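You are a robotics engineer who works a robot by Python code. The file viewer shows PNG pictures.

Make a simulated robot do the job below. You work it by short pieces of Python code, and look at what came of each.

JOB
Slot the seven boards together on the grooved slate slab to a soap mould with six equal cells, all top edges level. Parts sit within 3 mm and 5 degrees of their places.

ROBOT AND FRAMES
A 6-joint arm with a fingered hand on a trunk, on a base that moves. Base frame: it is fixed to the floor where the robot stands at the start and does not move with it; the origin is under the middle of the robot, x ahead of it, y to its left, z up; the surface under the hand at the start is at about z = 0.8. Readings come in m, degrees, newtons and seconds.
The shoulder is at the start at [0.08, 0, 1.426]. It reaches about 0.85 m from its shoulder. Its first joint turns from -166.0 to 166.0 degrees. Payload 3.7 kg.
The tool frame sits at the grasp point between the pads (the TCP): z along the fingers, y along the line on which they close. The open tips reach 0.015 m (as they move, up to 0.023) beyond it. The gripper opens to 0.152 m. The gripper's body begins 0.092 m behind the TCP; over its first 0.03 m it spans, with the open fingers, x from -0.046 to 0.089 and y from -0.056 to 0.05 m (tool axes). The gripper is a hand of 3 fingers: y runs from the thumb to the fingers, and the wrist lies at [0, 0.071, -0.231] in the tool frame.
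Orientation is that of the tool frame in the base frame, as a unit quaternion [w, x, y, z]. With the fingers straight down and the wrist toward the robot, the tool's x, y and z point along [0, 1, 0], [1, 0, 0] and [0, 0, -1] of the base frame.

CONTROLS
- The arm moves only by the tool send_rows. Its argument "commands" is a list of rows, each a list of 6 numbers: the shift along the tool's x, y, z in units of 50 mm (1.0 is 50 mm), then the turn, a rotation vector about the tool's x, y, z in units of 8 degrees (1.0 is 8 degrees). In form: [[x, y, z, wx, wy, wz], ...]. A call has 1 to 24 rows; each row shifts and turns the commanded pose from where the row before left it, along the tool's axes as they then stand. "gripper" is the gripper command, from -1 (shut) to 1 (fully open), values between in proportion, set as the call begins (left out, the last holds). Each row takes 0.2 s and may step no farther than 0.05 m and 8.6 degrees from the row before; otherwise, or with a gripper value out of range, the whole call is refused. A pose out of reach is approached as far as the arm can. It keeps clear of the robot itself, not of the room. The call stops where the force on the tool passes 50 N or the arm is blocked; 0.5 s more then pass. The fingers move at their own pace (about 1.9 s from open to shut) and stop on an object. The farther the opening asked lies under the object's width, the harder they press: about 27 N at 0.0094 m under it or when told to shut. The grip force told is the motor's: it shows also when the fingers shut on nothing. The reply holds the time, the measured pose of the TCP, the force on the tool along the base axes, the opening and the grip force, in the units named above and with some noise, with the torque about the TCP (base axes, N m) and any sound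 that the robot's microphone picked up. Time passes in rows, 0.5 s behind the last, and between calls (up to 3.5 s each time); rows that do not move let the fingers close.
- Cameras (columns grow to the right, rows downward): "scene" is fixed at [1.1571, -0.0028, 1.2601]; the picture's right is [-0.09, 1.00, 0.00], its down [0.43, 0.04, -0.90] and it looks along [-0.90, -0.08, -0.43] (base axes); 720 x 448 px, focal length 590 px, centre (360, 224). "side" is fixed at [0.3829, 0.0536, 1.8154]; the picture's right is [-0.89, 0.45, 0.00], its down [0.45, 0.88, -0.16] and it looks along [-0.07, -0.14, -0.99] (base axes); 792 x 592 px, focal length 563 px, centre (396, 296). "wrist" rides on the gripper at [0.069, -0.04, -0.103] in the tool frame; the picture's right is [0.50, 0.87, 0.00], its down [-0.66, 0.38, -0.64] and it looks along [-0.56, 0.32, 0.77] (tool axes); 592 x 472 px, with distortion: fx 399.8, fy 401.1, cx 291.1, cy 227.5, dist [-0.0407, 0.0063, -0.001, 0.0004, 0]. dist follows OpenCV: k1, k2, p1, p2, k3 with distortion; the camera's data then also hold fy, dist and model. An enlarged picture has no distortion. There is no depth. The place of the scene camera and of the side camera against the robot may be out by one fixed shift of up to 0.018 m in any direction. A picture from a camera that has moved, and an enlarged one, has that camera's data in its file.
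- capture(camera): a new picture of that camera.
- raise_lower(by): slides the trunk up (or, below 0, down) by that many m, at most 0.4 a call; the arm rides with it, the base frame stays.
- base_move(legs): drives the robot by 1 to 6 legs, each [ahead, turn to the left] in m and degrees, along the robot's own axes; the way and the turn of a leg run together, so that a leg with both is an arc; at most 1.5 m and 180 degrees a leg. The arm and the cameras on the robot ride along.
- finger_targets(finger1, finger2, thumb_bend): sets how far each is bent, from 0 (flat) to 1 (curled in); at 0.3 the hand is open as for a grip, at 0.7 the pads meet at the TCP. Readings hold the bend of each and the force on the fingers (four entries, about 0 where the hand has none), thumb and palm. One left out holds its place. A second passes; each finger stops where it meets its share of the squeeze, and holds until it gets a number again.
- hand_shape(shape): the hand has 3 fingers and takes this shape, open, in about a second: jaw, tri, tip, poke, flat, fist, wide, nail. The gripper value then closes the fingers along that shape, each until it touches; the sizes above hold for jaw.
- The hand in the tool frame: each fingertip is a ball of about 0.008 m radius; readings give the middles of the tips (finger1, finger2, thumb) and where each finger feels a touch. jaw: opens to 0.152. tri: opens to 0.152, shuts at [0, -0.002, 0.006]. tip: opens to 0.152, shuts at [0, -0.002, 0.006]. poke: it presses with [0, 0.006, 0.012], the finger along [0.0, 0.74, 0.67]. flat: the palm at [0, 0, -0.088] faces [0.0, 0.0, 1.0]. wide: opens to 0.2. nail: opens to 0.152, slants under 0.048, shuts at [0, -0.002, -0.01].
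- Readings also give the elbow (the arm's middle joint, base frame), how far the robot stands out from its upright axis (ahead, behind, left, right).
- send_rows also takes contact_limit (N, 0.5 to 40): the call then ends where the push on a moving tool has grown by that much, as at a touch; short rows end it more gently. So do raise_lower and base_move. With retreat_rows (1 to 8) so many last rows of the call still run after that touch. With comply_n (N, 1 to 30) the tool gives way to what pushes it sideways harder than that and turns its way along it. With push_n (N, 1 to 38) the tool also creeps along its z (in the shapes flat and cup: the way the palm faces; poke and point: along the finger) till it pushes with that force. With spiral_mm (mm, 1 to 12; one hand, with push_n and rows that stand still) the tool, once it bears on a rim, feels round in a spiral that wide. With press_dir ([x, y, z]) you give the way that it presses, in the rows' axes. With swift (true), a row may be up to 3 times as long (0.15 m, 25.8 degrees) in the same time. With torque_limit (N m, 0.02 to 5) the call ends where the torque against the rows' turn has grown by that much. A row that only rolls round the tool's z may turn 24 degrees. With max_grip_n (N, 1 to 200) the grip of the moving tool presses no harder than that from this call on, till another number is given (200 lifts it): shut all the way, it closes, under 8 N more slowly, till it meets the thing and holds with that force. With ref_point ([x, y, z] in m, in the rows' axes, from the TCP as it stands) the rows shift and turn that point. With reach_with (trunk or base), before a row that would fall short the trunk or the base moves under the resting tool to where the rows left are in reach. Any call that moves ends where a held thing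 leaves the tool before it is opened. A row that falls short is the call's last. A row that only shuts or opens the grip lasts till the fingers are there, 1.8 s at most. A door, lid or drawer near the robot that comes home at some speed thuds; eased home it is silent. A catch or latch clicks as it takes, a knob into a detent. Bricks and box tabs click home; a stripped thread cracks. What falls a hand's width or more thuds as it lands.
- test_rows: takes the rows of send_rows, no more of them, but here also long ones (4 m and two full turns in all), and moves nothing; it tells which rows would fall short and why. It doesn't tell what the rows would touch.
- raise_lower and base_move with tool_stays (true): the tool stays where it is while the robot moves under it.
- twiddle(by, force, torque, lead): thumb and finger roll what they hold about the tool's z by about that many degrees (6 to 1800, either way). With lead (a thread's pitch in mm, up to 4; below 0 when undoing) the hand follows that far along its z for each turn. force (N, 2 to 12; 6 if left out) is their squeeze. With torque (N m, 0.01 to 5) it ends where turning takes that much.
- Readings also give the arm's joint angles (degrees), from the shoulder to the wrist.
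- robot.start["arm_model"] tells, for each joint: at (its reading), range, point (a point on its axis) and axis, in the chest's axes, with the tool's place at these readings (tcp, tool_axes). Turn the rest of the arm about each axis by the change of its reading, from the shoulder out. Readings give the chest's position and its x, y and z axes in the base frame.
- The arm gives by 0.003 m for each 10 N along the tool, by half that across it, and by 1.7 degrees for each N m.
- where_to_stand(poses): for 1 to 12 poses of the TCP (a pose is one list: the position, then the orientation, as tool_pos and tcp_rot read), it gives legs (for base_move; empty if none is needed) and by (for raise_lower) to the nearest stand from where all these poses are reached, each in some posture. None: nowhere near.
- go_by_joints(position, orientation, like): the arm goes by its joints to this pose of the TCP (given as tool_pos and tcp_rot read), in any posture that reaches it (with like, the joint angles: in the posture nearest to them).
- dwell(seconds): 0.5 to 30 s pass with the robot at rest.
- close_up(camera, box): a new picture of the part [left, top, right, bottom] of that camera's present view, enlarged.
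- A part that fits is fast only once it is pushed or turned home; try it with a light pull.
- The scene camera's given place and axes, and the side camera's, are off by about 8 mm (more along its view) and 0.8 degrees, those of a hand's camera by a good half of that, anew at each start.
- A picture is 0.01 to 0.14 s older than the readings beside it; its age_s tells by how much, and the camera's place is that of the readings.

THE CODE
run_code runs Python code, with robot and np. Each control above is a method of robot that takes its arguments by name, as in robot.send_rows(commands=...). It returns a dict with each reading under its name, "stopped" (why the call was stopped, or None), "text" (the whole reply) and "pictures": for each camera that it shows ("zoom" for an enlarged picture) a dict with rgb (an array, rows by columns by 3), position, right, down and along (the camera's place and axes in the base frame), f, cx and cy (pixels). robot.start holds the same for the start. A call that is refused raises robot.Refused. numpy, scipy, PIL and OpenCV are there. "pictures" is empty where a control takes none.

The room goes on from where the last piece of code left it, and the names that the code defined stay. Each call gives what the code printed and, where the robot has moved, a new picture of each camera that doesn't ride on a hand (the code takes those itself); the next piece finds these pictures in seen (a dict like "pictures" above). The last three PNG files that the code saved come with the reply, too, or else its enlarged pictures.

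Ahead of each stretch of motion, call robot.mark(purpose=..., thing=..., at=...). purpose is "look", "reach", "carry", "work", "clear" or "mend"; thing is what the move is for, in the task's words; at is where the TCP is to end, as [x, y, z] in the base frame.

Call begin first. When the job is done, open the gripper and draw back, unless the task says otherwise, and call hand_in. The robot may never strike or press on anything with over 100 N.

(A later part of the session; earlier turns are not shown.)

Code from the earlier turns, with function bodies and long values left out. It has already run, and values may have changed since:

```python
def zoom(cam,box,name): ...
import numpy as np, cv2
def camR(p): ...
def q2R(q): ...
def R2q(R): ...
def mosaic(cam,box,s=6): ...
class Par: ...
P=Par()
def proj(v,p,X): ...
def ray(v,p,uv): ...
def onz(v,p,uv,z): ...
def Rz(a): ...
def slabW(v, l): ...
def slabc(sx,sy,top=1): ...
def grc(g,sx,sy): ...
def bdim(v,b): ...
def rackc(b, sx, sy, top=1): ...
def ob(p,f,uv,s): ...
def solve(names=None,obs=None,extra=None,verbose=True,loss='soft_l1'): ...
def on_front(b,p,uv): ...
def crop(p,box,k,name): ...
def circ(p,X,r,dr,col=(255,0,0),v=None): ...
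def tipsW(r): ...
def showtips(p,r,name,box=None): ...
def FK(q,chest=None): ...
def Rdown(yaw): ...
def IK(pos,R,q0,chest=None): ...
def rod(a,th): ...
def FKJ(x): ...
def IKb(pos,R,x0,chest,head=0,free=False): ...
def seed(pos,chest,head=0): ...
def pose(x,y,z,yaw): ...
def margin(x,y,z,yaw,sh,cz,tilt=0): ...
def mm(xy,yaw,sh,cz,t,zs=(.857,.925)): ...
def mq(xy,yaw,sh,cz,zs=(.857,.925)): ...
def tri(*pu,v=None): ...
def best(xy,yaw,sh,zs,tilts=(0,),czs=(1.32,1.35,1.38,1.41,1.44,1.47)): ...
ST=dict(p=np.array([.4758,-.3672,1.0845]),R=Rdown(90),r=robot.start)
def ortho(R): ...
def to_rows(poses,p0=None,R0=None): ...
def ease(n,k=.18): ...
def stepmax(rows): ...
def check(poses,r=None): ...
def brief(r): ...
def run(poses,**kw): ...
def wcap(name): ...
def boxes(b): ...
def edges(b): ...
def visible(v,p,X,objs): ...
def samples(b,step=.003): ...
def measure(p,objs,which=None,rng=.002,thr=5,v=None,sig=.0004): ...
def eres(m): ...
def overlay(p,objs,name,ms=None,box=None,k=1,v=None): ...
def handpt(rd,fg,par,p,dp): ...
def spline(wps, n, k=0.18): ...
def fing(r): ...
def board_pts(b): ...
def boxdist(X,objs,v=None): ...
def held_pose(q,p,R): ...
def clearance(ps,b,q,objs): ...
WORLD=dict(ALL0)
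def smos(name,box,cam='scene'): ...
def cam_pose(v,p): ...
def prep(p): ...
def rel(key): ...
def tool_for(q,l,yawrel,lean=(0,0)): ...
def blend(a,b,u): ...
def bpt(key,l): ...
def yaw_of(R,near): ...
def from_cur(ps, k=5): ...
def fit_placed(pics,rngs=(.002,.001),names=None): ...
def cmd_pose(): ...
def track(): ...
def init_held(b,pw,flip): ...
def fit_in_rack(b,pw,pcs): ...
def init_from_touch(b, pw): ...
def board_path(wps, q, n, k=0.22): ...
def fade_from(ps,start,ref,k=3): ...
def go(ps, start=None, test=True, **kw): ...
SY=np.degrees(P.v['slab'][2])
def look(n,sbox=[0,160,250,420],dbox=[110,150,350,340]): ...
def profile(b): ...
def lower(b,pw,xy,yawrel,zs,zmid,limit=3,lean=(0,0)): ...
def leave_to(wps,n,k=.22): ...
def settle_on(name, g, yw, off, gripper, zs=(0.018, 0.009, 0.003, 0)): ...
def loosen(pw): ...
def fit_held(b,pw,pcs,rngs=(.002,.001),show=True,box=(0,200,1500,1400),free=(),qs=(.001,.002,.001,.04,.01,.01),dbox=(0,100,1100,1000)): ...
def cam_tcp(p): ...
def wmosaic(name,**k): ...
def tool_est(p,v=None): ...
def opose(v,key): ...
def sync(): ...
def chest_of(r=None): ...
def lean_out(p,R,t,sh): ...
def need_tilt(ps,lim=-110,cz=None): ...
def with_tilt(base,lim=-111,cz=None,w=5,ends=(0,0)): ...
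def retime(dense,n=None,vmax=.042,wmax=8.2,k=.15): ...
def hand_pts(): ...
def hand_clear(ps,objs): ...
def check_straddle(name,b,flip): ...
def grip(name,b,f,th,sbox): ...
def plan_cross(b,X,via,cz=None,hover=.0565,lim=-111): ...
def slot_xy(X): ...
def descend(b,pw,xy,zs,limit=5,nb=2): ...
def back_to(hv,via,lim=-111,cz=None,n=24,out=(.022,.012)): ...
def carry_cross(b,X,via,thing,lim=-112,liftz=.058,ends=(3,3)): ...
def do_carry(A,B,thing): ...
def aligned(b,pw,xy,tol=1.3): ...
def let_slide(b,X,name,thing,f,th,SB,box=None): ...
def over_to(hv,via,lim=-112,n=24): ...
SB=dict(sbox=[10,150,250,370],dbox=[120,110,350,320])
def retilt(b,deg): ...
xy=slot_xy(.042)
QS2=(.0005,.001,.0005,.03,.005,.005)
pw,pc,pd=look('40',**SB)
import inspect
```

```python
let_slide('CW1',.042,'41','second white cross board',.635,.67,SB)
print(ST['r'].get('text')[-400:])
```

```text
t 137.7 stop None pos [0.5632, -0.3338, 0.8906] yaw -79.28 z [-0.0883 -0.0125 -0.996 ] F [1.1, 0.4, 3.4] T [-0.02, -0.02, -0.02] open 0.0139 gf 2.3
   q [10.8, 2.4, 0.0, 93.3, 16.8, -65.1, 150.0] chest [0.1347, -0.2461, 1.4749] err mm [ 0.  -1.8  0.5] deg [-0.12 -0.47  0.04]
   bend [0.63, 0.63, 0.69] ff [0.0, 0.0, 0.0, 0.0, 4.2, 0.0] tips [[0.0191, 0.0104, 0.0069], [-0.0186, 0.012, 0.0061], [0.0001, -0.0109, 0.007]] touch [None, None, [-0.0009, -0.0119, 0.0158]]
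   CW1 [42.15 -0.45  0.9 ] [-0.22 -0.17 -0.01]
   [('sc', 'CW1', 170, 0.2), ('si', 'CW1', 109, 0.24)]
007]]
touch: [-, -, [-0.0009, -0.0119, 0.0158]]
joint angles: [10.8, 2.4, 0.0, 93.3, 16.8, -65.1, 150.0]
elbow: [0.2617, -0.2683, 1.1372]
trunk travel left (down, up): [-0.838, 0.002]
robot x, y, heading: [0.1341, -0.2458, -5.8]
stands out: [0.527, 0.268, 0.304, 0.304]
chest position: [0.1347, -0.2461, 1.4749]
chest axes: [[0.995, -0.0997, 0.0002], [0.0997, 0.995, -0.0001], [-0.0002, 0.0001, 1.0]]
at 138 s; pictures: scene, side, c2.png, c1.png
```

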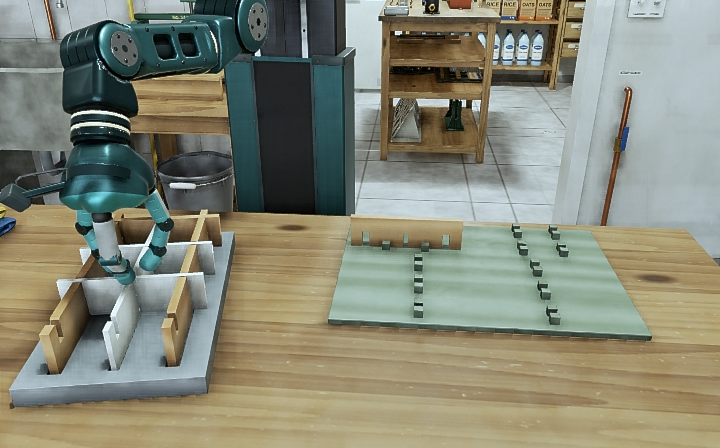

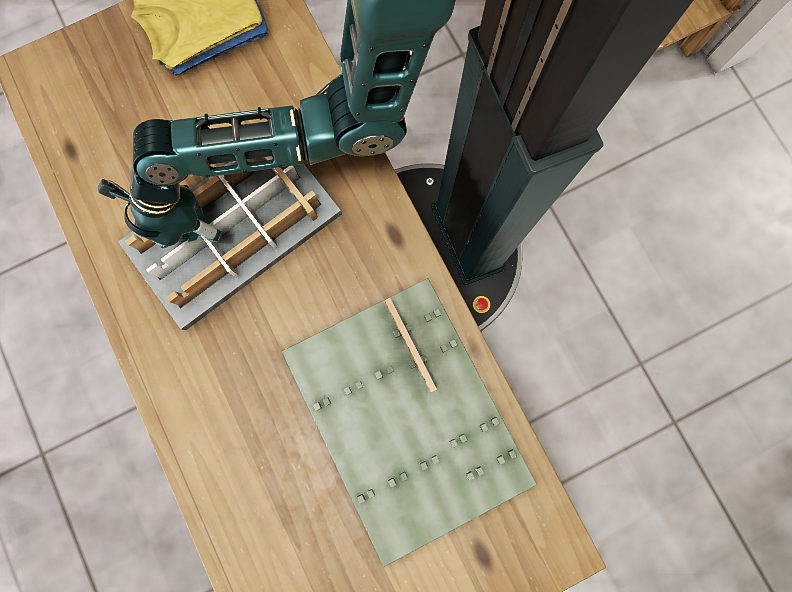

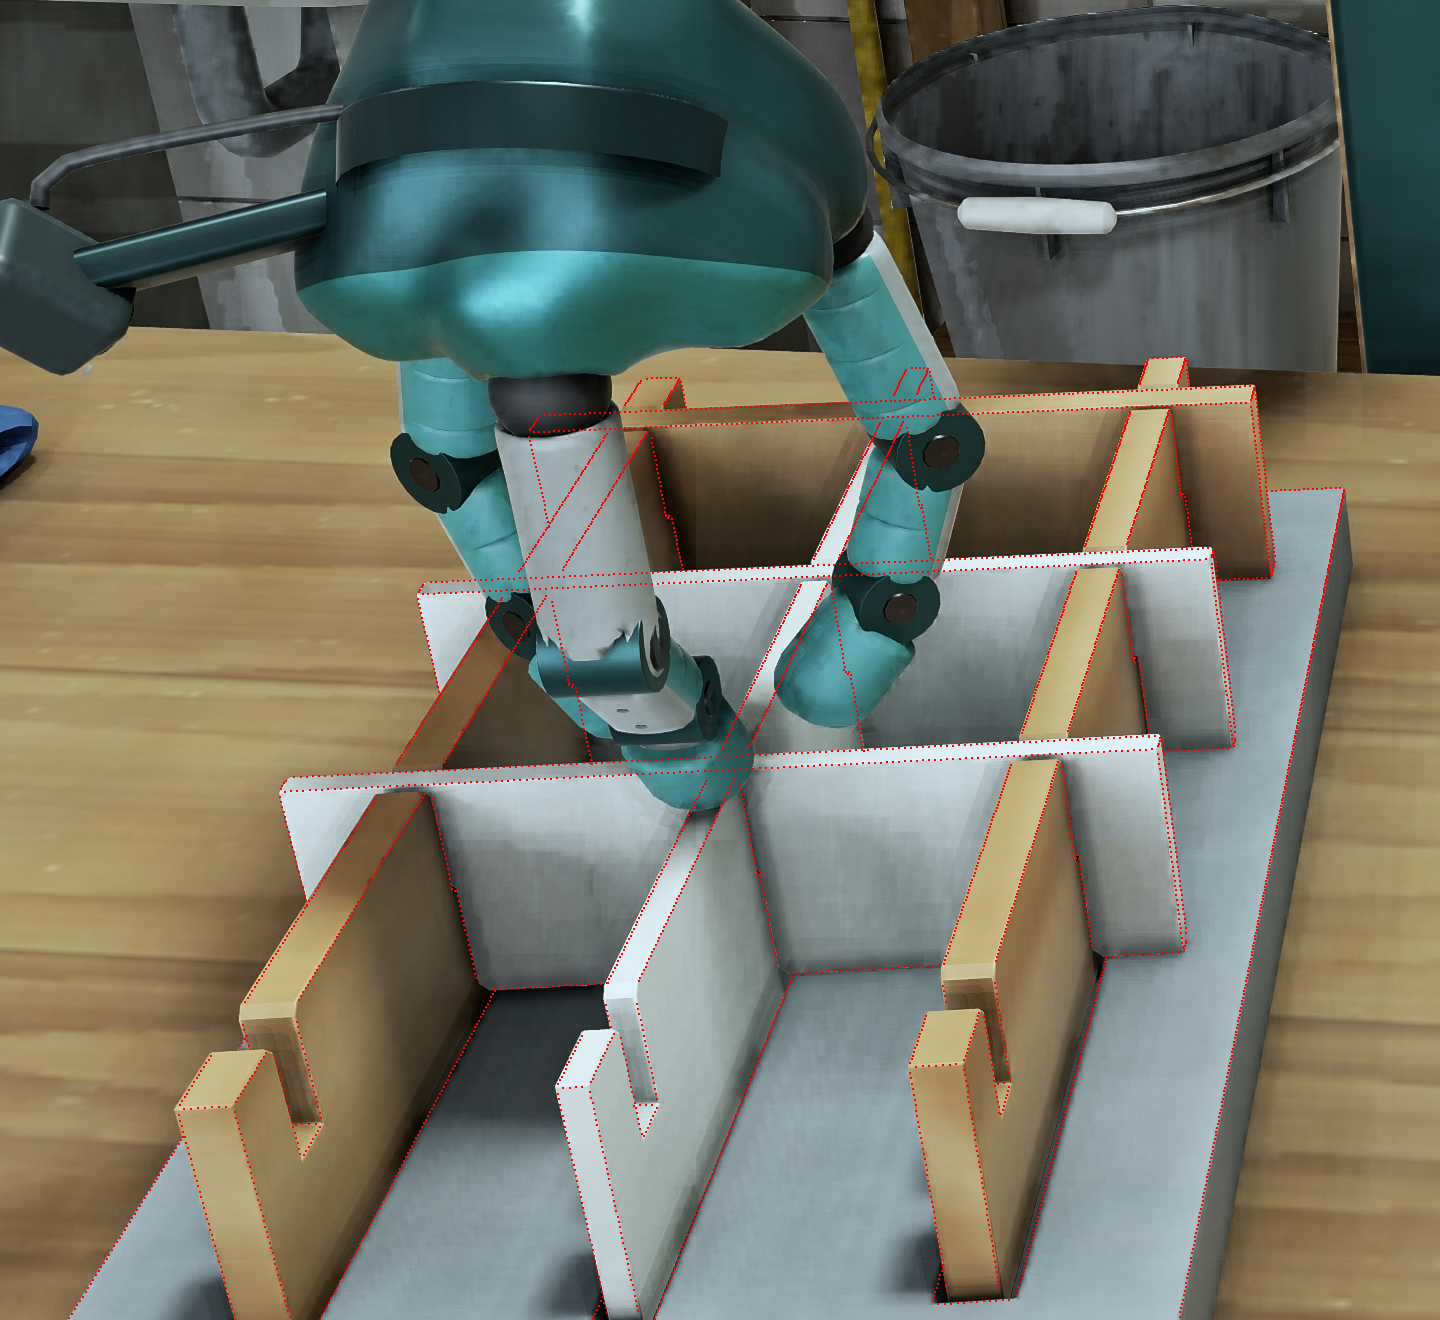

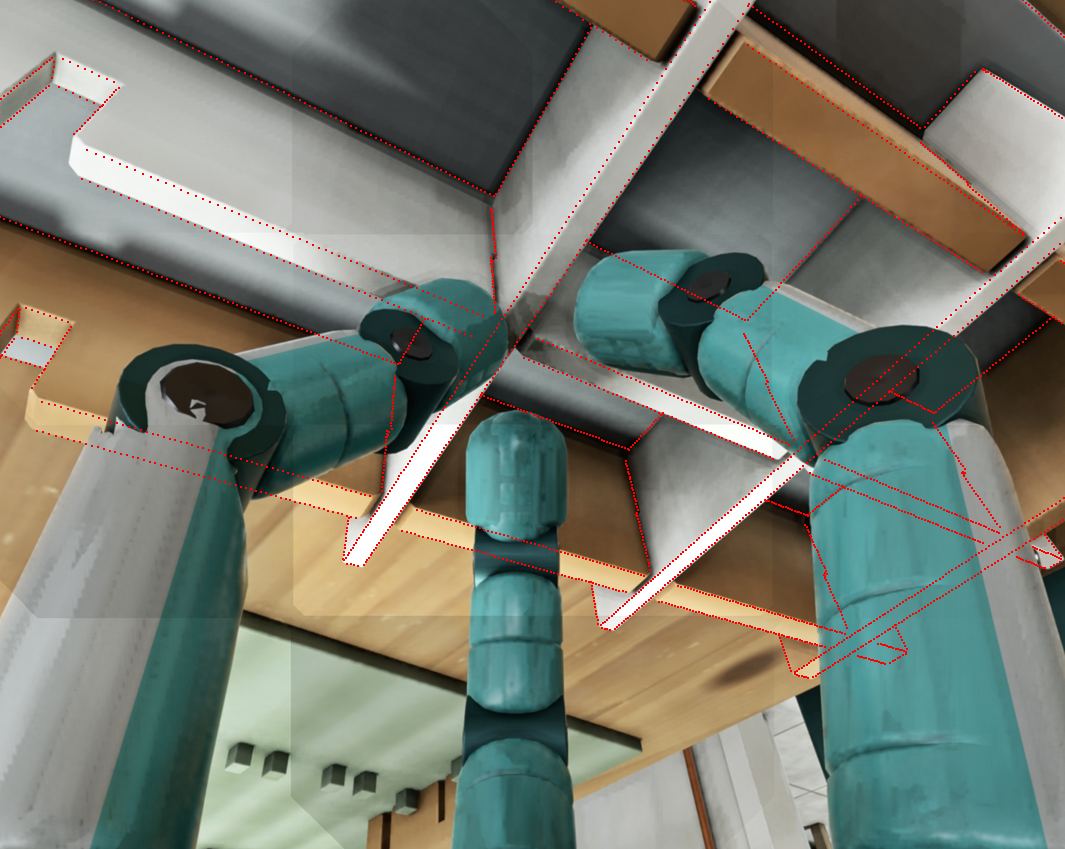

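```python
print(P.v['CA1'],np.degrees(P.v['CA1'][2]),WORLD)
print(cmd_pose(), ST['p'])
g=np.array([P.v['CA1'][0]+.0004,P.v['CA1'][1],.858]); hv=g+[.003,0,.027]
ps=back_to(hv,[((.54,-.2,.922),-40),((.46,-.06,.912),5),((.38,-.02,.90),50)],lim=-113)
print(np.round(check(ps),1))
print(robot.test_rows(commands=to_rows(ps))['text'])
```

```text
[ 0.3314 -0.001   1.5704] 89.97630305590016 {'CA1': 'CA1', 'slab': 'slab', 'LB': 'pLB', 'LW': 'pLW', 'LA': 'pLA', 'CA2': 'pCA2', 'CW2': 'pCW2', 'CW1': 'pCW1'}
(array([ 0.5625, -0.3327,  0.8904]), array([[ 0.1835, -0.9782, -0.0978],
       [-0.983 , -0.1831, -0.0124],
       [-0.0058,  0.0984, -0.9951]])) [ 0.5632 -0.332   0.8901]
tilt needed 7.5 q range [ -58.   -4.   94.   17. -113.   59.] [ 11.   6. 106.  40. -67. 150.]
(np.float64(38.777525208547445), np.float64(8.219997620678893)) [9, 17, 24, 29, 30, 30, 34, 49, 74, 102, 107, 94, 82, 71, 61, 48, 35, 26, 23, 22, 22, 23, 14, 9]
[[  10.8    2.6   95.1   16.7  -67.5  150.3    0.     0.3   -0.3    1.1]
 [  10.4    3.6   96.2   17.4  -70.   149.1    0.     0.3   -0.3    1.1]
 [   9.     5.6   95.3   19.8  -71.3  145.4    0.     0.3   -0.3    1.1]
 [   7.2    3.6   97.7   23.8  -72.1  139.6    0.     0.3   -0.3    1.1]
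 [   4.1    0.6  101.    27.5  -72.8  134.8    0.     0.3   -0.3    1.1]
 [  -0.9   -1.7  103.6   29.3  -74.3  131.9    0.     0.2   -0.3    1.1]
 [  -5.9   -3.   105.1   30.6  -76.   129.2    0.     0.2   -0.3    1.1]
 [ -10.8   -3.7  105.7   32.   -77.5  126.3    0.     0.2   -0.3    1.1]
 [ -16.3   -4.1  105.7   33.   -78.7  123.8    0.     0.2   -0.3    1.1]
 [ -21.8   -4.   105.1   34.1  -79.8  121.3    0.     0.2   -0.3    1.1]
 [ -26.7   -3.6  104.2   35.2  -81.2  118.2    0.     0.2   -0.2    1.1]
 [ -30.6   -3.2  103.2   36.5  -83.3  114.4    0.     0.2   -0.2    1.1]
 [ -33.4   -3.   102.5   37.8  -86.1  109.9    0.     0.2   -0.2    1.1]
 [ -36.1   -2.8  101.9   38.9  -89.   105.3    0.     0.2   -0.2    1.1]
 [ -38.9   -2.7  101.1   39.7  -92.   100.8    0.     0.2   -0.2    1.1]
 [ -41.7   -2.4  100.4   40.2  -95.    96.3    0.     0.2   -0.2    1.1]
 [ -44.3   -2.1   99.5   40.4  -98.3   91.7    0.     0.2   -0.2    1.1]
 [ -46.5   -1.6   98.7   40.3 -101.8   86.8    0.     0.2   -0.2    1.1]
 [ -48.3   -1.1   98.1   39.9 -105.4   81.4    0.     0.2   -0.2    1.1]
 [ -49.9   -0.9   97.8   39.  -108.9   75.6    0.     0.2   -0.2    1.1]
 [ -51.7   -1.1   97.9   37.8 -111.6   69.4    0.     0.2   -0.2    1.1]
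 [ -53.9   -1.5   98.3   36.2 -113.6   63.6    0.     0.2   -0.2    1.1]
 [ -56.2   -1.6   97.    35.  -112.6   59.5    0.     0.2   -0.2    1.1]
 [ -57.9    0.1   93.9   34.4 -112.9   59.1    0.     0.2   -0.2    1.1]]
every row is in reach
fingertips at the last pose, as now bent (base frame): [[0.346, 0.018, 0.88], [0.346, -0.019, 0.878], [0.324, -0.001, 0.877]]
at 138 s; pictures: scene, side
```

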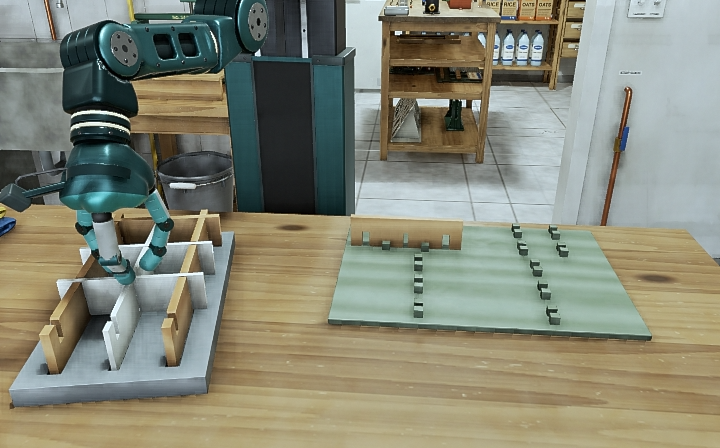

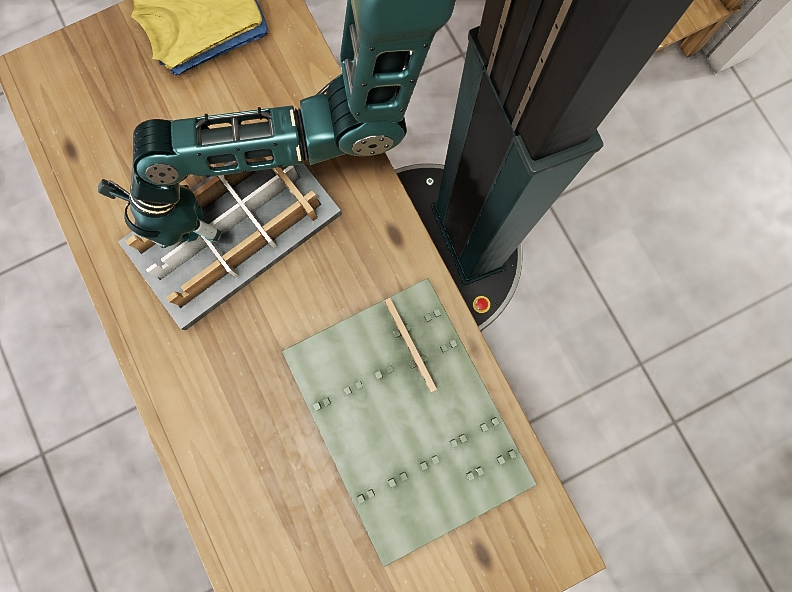

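```python
robot.mark(purpose='reach',thing='last wooden cross board',at=g.tolist())
r=go(ps); fing(r)
assert r['stopped'] is None
pw=wmosaic('m42'); prep(pw); RK={'CA1':'CA1'}
ms=measure(pw,RK,rng=.002,sig=.001,thr=3); solve([pw['dp']],obs=[],extra=[eres(m) for m in ms]); print(np.round(P.v[pw['dp']]*1000,1),[(len(m['A']),round(float(np.median(np.abs(eres(m)(P.v)))),2)) for m in ms])
overlay(pw,RK,'c1',k=.6); print(tool_est(pw))
```

```text
step [38.8  8.2]
t 143.0 stop None pos [0.3334, -0.0012, 0.8863] yaw 90.31 z [ 0.0324  0.0665 -0.9973] F [0.3, 0.1, -0.3] T [0.01, -0.02, 0.03] open 0.0166 gf 0.0
   q [-58.2, 0.1, 0.0, 93.9, 34.4, -113.0, 59.3] chest [0.1355, -0.2463, 1.4761] err mm [-1.4 -0.2  1.3] deg [-0.26  0.06  0.24]
   bend [0.63, 0.63, 0.66] ff [0.0, 0.0, 0.0, 0.1, 0.0, 0.0] tips [[0.0191, 0.0104, 0.0069], [-0.0186, 0.012, 0.0061], [-0.0002, -0.0144, 0.0063]] touch None
rms 0.440022904661207 max 2.227504976943594
dp_m42 [-0.0005 -0.0001 -0.0004 -0.0002 -0.0002  0.0008] [0.0002 0.0003 0.0004 0.0015 0.0014 0.0013]
[-0.5 -0.1 -0.4 -0.2 -0.2  0.8] [(124, 0.15)]
(array([ 0.3338, -0.0011,  0.8854]), array([[-0.0049,  0.9994,  0.0331],
       [ 0.9978,  0.0028,  0.0657],
       [ 0.0656,  0.0334, -0.9973]]))
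at 143 s; pictures: scene, side, c1.png
```

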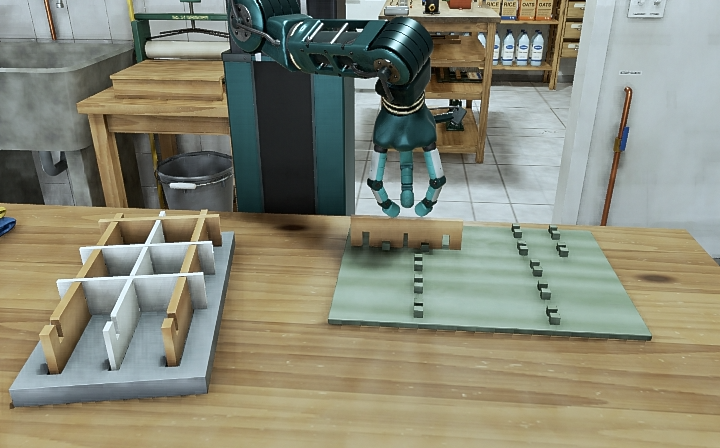

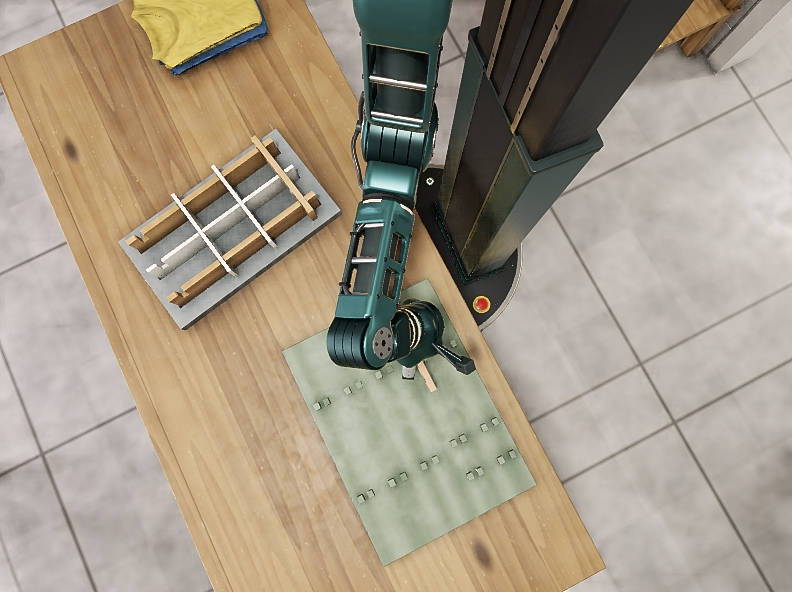

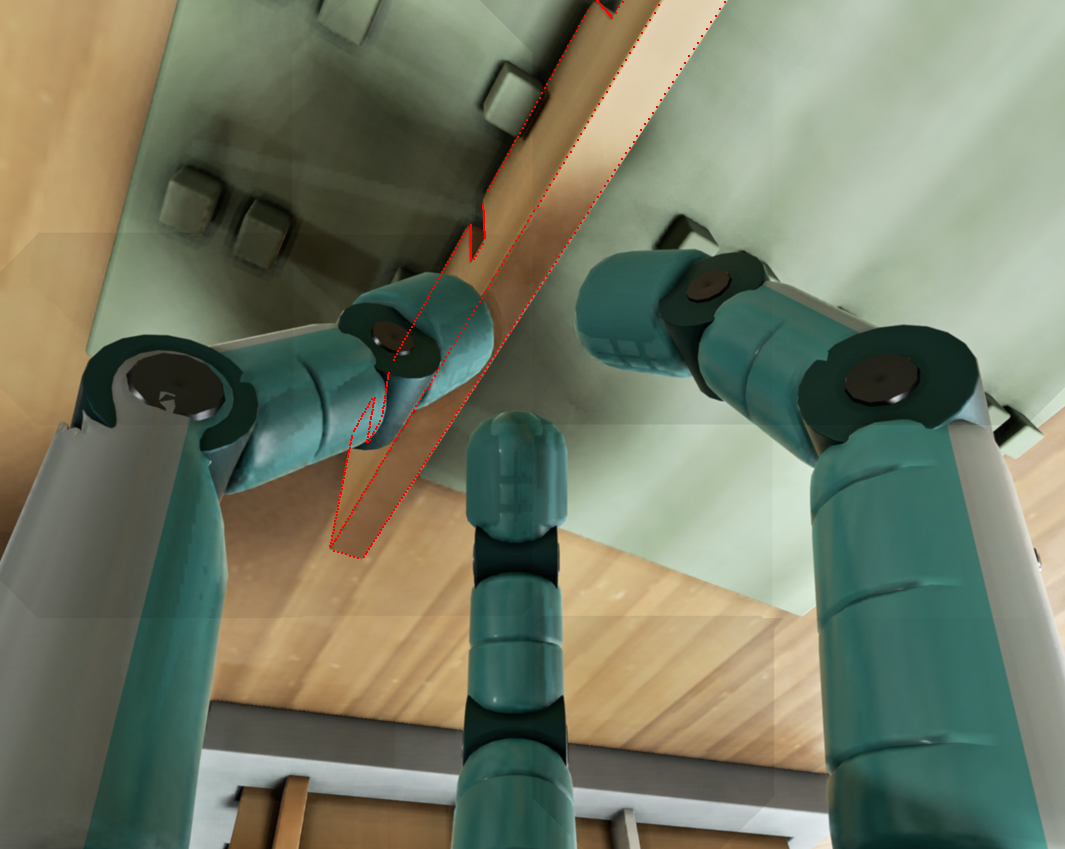

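```python
r=settle_on('m43',g,np.degrees(P.v['CA1'][2]),[.003,0,0],-.49)
q=check_straddle('m44','CA1',0)
```

```text
rms 0.34140499440913585 max 1.4948081144413714
dp_m43 [-0.0005 -0.0002 -0.0004 -0.0002 -0.0001  0.0006] [0.0001 0.0003 0.0004 0.0015 0.0014 0.0013]
step [9.  1.7]
t 144.5 stop None pos [0.3341, -0.0013, 0.8584] yaw 90.00 z [-0.0014  0.0042 -1.    ] F [0.0, -0.1, 0.6] T [-0.01, -0.02, -0.01] open 0.0392 gf 0.1
   q [-59.0, 3.5, 0.0, 83.4, 33.3, -109.9, 58.3] chest [0.135, -0.2462, 1.4761] err mm [ 2.3 -0.3  0.4] deg [0.24 0.08 0.02]
   bend [0.6, 0.6, 0.59] ff [0.0, 0.0, 0.0, 0.1, 0.1, 0.0] tips [[0.0235, 0.014, 0.0054], [-0.0248, 0.0135, 0.0062], [-0.0007, -0.0273, 0.0061]] touch None
rms 0.29479634687124184 max 1.4317257668247392
dp_m44 [ 0.0003 -0.0002  0.      0.0001 -0.0002 -0.0008] [0.0001 0.0003 0.0003 0.0014 0.0014 0.0012]
init [-0.9 -0.9 47.4] [-0.04 -0.11  0.14]
at 145 s; pictures: scene, side, 1400_zoom.png, 1401_zoom.png, 1402_zoom.png
```

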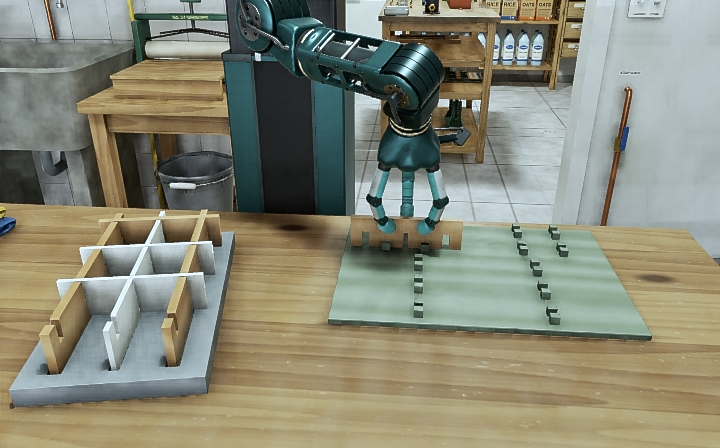

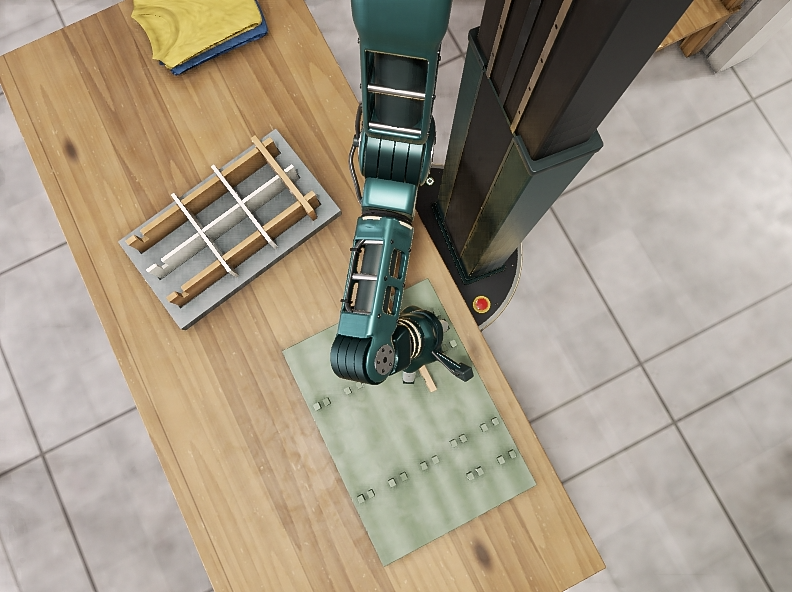

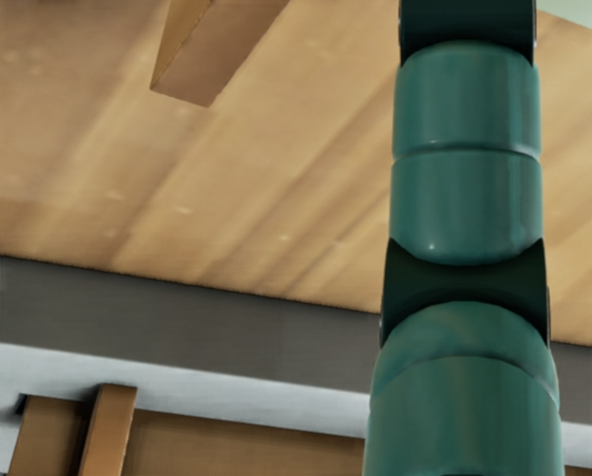

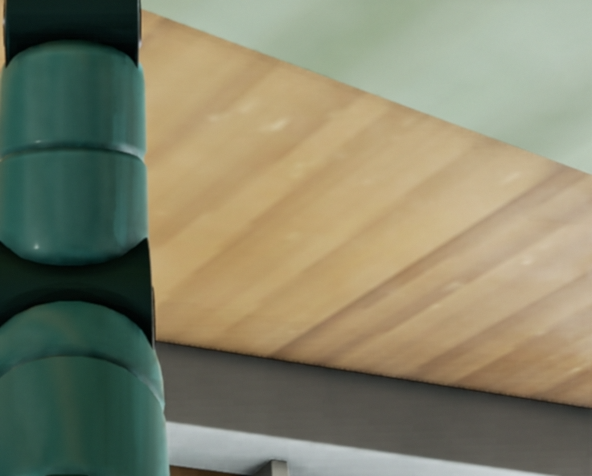

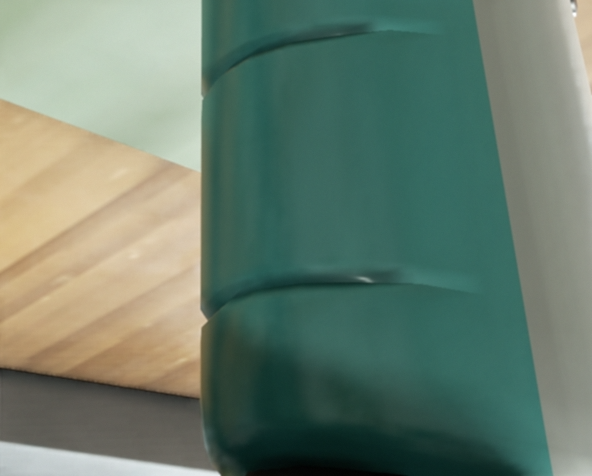

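```python
FLIP=0; pw=grip('45','CA1',.648,.725,[335,170,480,275])
```

```text
t 145.8 stop None pos [0.334, -0.0013, 0.8587] yaw 90.00 z [-0.0014  0.0042 -1.    ] F [-0.3, 0.5, 0.8] T [-0.02, 0.01, 0.01] open 0.013 gf 14.1
   q [-59.0, 3.5, 0.0, 83.5, 33.3, -109.9, 58.3] chest [0.1349, -0.2463, 1.4761] err mm [ 2.2 -0.3  0.7] deg [0.24 0.08 0.02]
   bend [0.63, 0.63, 0.7] ff [7.3, 7.2, 0.0, 0.1, 14.7, 0.1] tips [[0.0181, 0.0111, 0.0066], [-0.0176, 0.0112, 0.0075], [-0.0002, -0.0115, 0.0068]] touch [[0.0181, 0.0049, 0.0068], [-0.0178, 0.0048, 0.0066], [0.0004, -0.0045, 0.0076]]
init [-1.2 -0.5 47.7] [-0.05 -0.16  0.19]
lean from touch 0.9369155351006807
held [-1.  -0.2 47.8] [ 0.16 -0.29 -0.08] dp [ 0.2 -0.2 -0.1 -0.1 -0.4 -0. ]
at 146 s; pictures: scene, side, c1.png, c2.png
```

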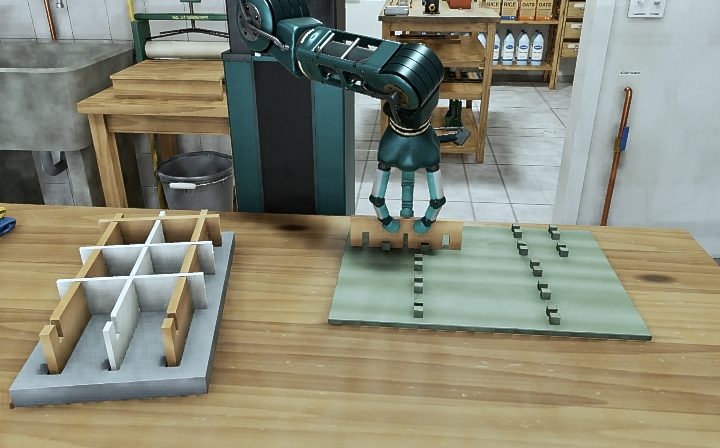

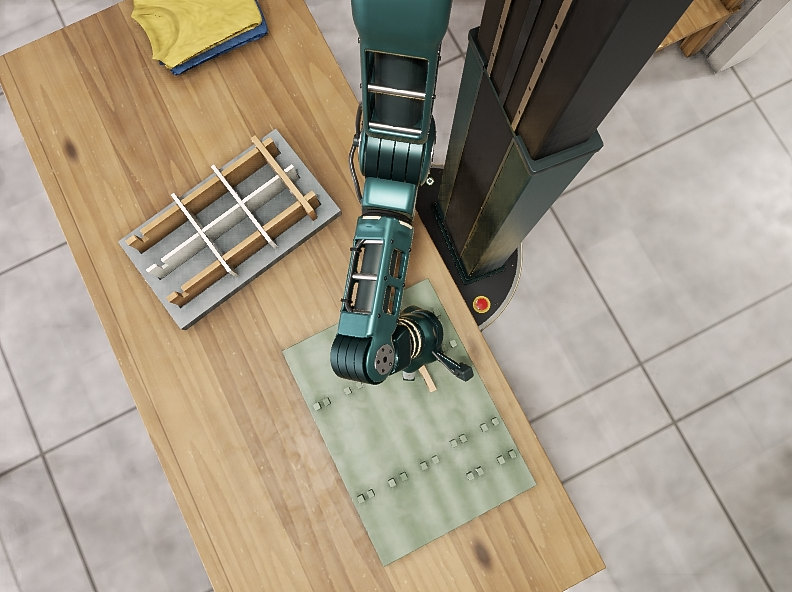

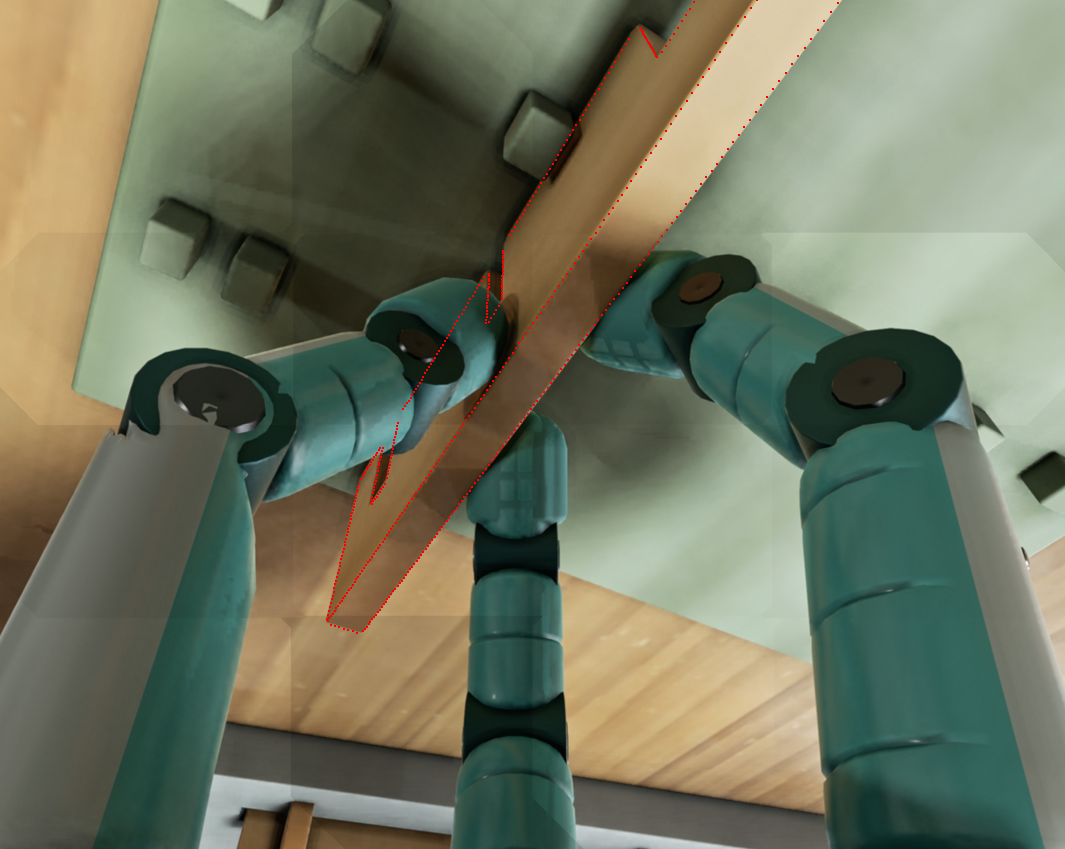

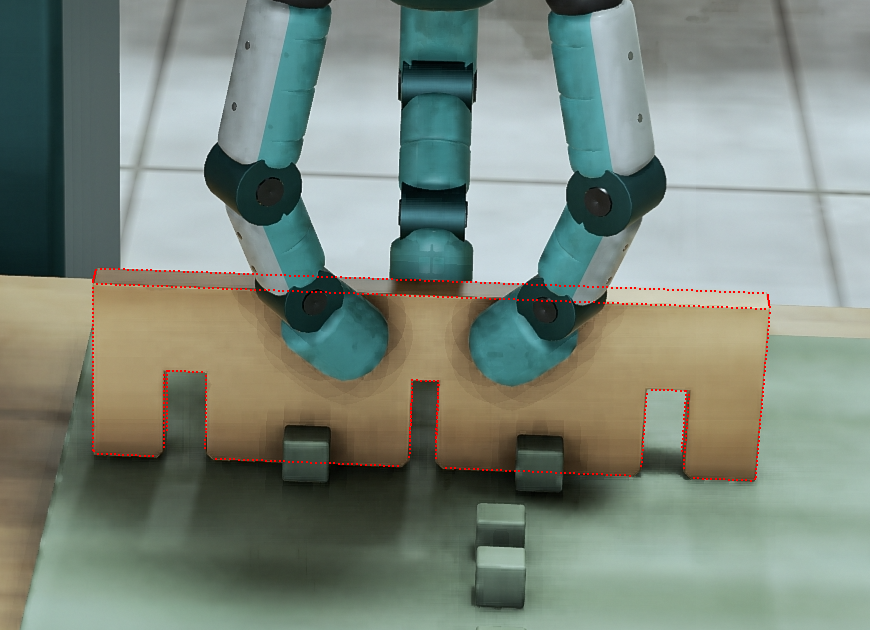

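```python
def plan_cross(b,X,via,cz=None,hover=.0565,lim=-111):
    q=P.v['h'+b].copy(); f0=opose(P.v,b)[1]; y0=np.degrees(P.v[b][2]); G=slabW(P.v,[X,0,hover]); ye=SY-90
    wps=[(f0,y0),(f0+[0,0,.010],y0),(f0+[0,0,.019],y0),(f0+[.018,0,.033],y0-7)]+via(f0,G)+[(G+[.002,.012,.014],ye+5),(G,ye)]
    dense=board_path(wps,q,100,.001); c0=cmd_pose(); ref=board_path(wps[:2],q,1)[0]; ref=(ref[0]-[0,0,.010],ref[1])
    dense=fade_from(dense,c0,ref,5); ST['p'],ST['R']=c0
    return dense,q
f0=opose(P.v,'CA1')[1]; G=slabW(P.v,[.128,0,.0565]); print(f0,G)
via=lambda f0,G:[((.42,-.02,f0[2]+.055),55),((.53,-.09,G[2]+.018),5),((.62,-.2,G[2]+.024),-42)]
A,B,ok=carry_cross('CA1',.128,via,'',lim=-113.6,liftz=.021,ends=(8,3)); print(ok)
print(np.round(np.c_[np.array([p for p,R in A+B])*1000,check(A+B)[:,:6]],1))
```

```text
[ 0.3314 -0.001   0.8099] [ 0.6477 -0.3149  0.8806]
tilt needed 1.5 q range [ -59.    2.   85.   16. -113.   59.] [  6.  13.  99.  41. -63. 155.]
[0. 0. 2. 0. 0. 0. 0. 0. 0. 0. 0. 0. 0. 0. 0. 0. 0. 0. 0. 0. 0. 0. 0. 0. 0. 0. 0. 0. 0. 0. 0. 0. 0. 0. 0. 0. 0. 0. 0. 0. 0. 0. 0. 0. 0. 0. 0. 0. 0. 0.]
(np.float64(8.010981245170324), np.float64(1.160520777071243)) (np.float64(28.266435831579905), np.float64(7.815626739108444)) [182, 182, 182, 183, 183, 183, 182, 181, 178, 175, 174, 173, 172, 171, 170, 167, 150, 126, 105, 80, 55, 38, 30, 30, 28, 25, 21, 14, 6]
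every row is in reach
True
[[ 332.2   -0.9  860.6  -58.9    3.3   84.2   33.5 -110.3   58.7]
 [ 332.    -0.8  868.   -59.     3.1   86.1   33.9 -111.6   59.8]
 [ 331.9   -0.6  876.   -59.     2.9   88.1   34.3 -113.1   60.9]
 [ 333.6   -0.4  880.4  -58.6    2.2   90.    34.6 -113.2   61.2]
 [ 334.5   -0.4  882.1  -58.3    1.9   90.8   34.7 -113.    61.3]
 [ 340.4   -0.2  886.3  -57.2    2.    91.5   35.3 -113.    62.9]
 [ 351.1   -0.3  891.4  -55.5    3.4   90.9   36.2 -113.4   66.4]
 [ 368.9   -2.3  898.5  -52.1    3.7   92.    37.5 -112.4   70.3]
 [ 389.    -7.8  904.3  -48.2    4.2   92.8   38.5 -111.    74.4]
 [ 408.7  -14.9  909.4  -44.3    4.4   93.5   39.4 -109.4   78.4]
 [ 427.5  -22.2  914.9  -40.8    4.7   94.4   40.1 -107.6   82.6]
 [ 445.7  -30.5  921.2  -37.4    5.    95.4   40.6 -105.7   87. ]
 [ 463.4  -40.3  927.6  -34.1    5.2   96.5   40.8 -103.8   91.4]
 [ 480.8  -51.3  933.9  -30.9    5.5   97.5   40.8 -101.9   95.7]
 [ 497.7  -63.3  939.4  -27.9    5.8   98.4   40.5  -99.7  100. ]
 [ 514.2  -76.2  943.7  -24.9    6.1   98.9   39.9  -97.3  104.2]
 [ 530.4  -89.7  946.4  -22.1    6.5   99.    39.   -94.6  108.3]
 [ 546.8 -104.5  948.   -19.4    7.    98.8   37.9  -91.7  112.3]
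 [ 563.6 -121.   949.4  -16.6    7.6   98.2   36.5  -88.9  116.2]
 [ 580.1 -139.1  950.6  -13.8    8.4   97.4   35.   -86.1  120.2]
 [ 595.5 -158.4  951.6  -11.2    9.2   96.5   33.2  -83.2  124.2]
 [ 609.1 -178.7  952.2   -8.6   10.    95.7   31.2  -80.4  128.5]
 [ 620.1 -199.8  952.4   -6.2   10.5   95.    28.9  -77.7  133. ]
 [ 629.9 -223.5  952.    -3.5   11.1   94.1   26.5  -75.1  137.4]
 [ 639.3 -250.1  950.4   -0.6   11.9   92.6   24.   -72.5  141.5]
 [ 646.5 -276.8  947.5    2.2   12.6   91.    21.4  -69.8  145.9]
 [ 649.6 -298.2  943.7    4.2   13.    89.7   18.7  -67.2  150.4]
 [ 649.  -310.3  936.2    5.3   12.7   88.4   16.6  -64.7  153.5]
 [ 647.7 -315.6  928.4    5.7   12.4   87.1   15.6  -62.7  155. ]]
at 146 s; pictures: scene, side
```

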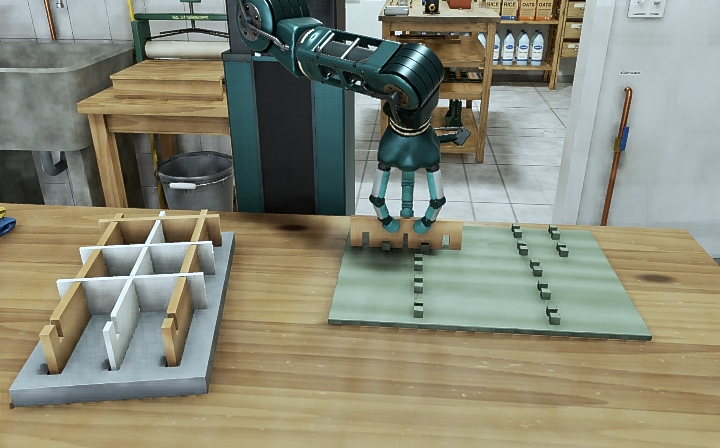

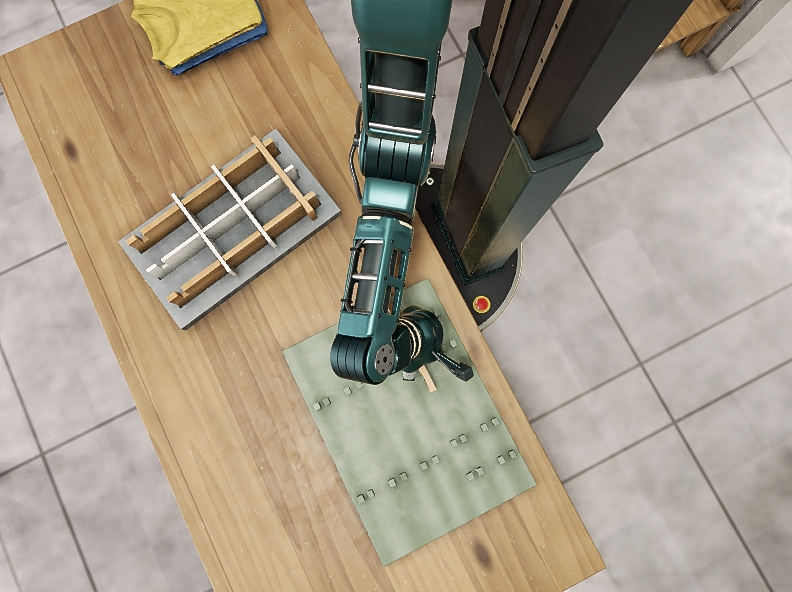

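```python
do_carry(A,B,'last wooden cross board')
SB=dict(sbox=[0,170,250,410],dbox=[110,120,350,340])
pw,pc,pd=look('46',**SB)
ms=fit_held('CA1',pw,[pc,pd],qs=(.002,.002,.001,.04,.02,.01),box=None,dbox=None)
```

```text
step [8.  1.2]
t 147.1 stop None pos [0.3343, -0.0008, 0.8825] yaw 88.71 z [ 0.0074  0.0296 -0.9995] F [0.2, 0.0, 0.1] T [0.0, -0.01, 0.02] open 0.0128 gf 18.1
   q [-58.3, 2.0, 0.0, 90.8, 35.0, -113.3, 61.5] chest [0.1349, -0.2465, 1.4761] err mm [-0.2 -0.4  0.4] deg [ 0.05  0.36 -0.06]
   bend [0.63, 0.63, 0.69] ff [9.1, 9.3, 0.0, 0.0, 18.3, 0.0] tips [[0.0184, 0.01, 0.006], [-0.0179, 0.01, 0.0054], [-0.0005, -0.0098, 0.0062]] touch [[0.0175, 0.005, 0.0063], [-0.0183, 0.0046, 0.0065], [-0.0005, -0.0046, 0.0065]]
step [28.3  7.8]
t 152.4 stop None pos [0.6464, -0.3153, 0.9265] yaw -79.29 z [-0.0026 -0.0031 -1.    ] F [0.3, -0.1, -1.2] T [0.0, -0.06, 0.01] open 0.0128 gf 18.5
   q [5.8, 12.2, 0.0, 87.4, 15.7, -62.7, 155.0] chest [0.135, -0.2463, 1.4761] err mm [-1.3  0.3 -1.9] deg [ 0.14  0.04 -0.16]
   bend [0.63, 0.63, 0.69] ff [9.2, 9.4, 0.1, 0.0, 18.6, 0.0] tips [[0.0185, 0.0109, 0.0054], [-0.0186, 0.0104, 0.0075], [-0.0005, -0.0098, 0.0062]] touch [[0.0179, 0.0051, 0.0063], [-0.0178, 0.005, 0.0063], [-0.0004, -0.0057, 0.006]]
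CA1 rel slab [128.65  -0.04  56.81] [-0.32 -1.78 -0.19] held [-0.1 -1.4 46.8] [1.74 0.24 0.05] dp [ 1.   0.2 -1.3  1.7 -3.  -1. ]
   [('wr', 'slab', 103, 0.21), ('wr', 'LB', 69, 0.34), ('wr', 'LW', 54, 0.25), ('wr', 'LA', 56, 0.24), ('wr', 'CW2', 7, 0.26), ('wr', 'CW1', 119, 0.17), ('wr', 'CA1', 144, 0.17), ('sc', 'CA1', 244, 0.17), ('si', 'CA1', 116, 0.23)]
at 152 s; pictures: scene, side, c1.png, c2.png, c3.png
```

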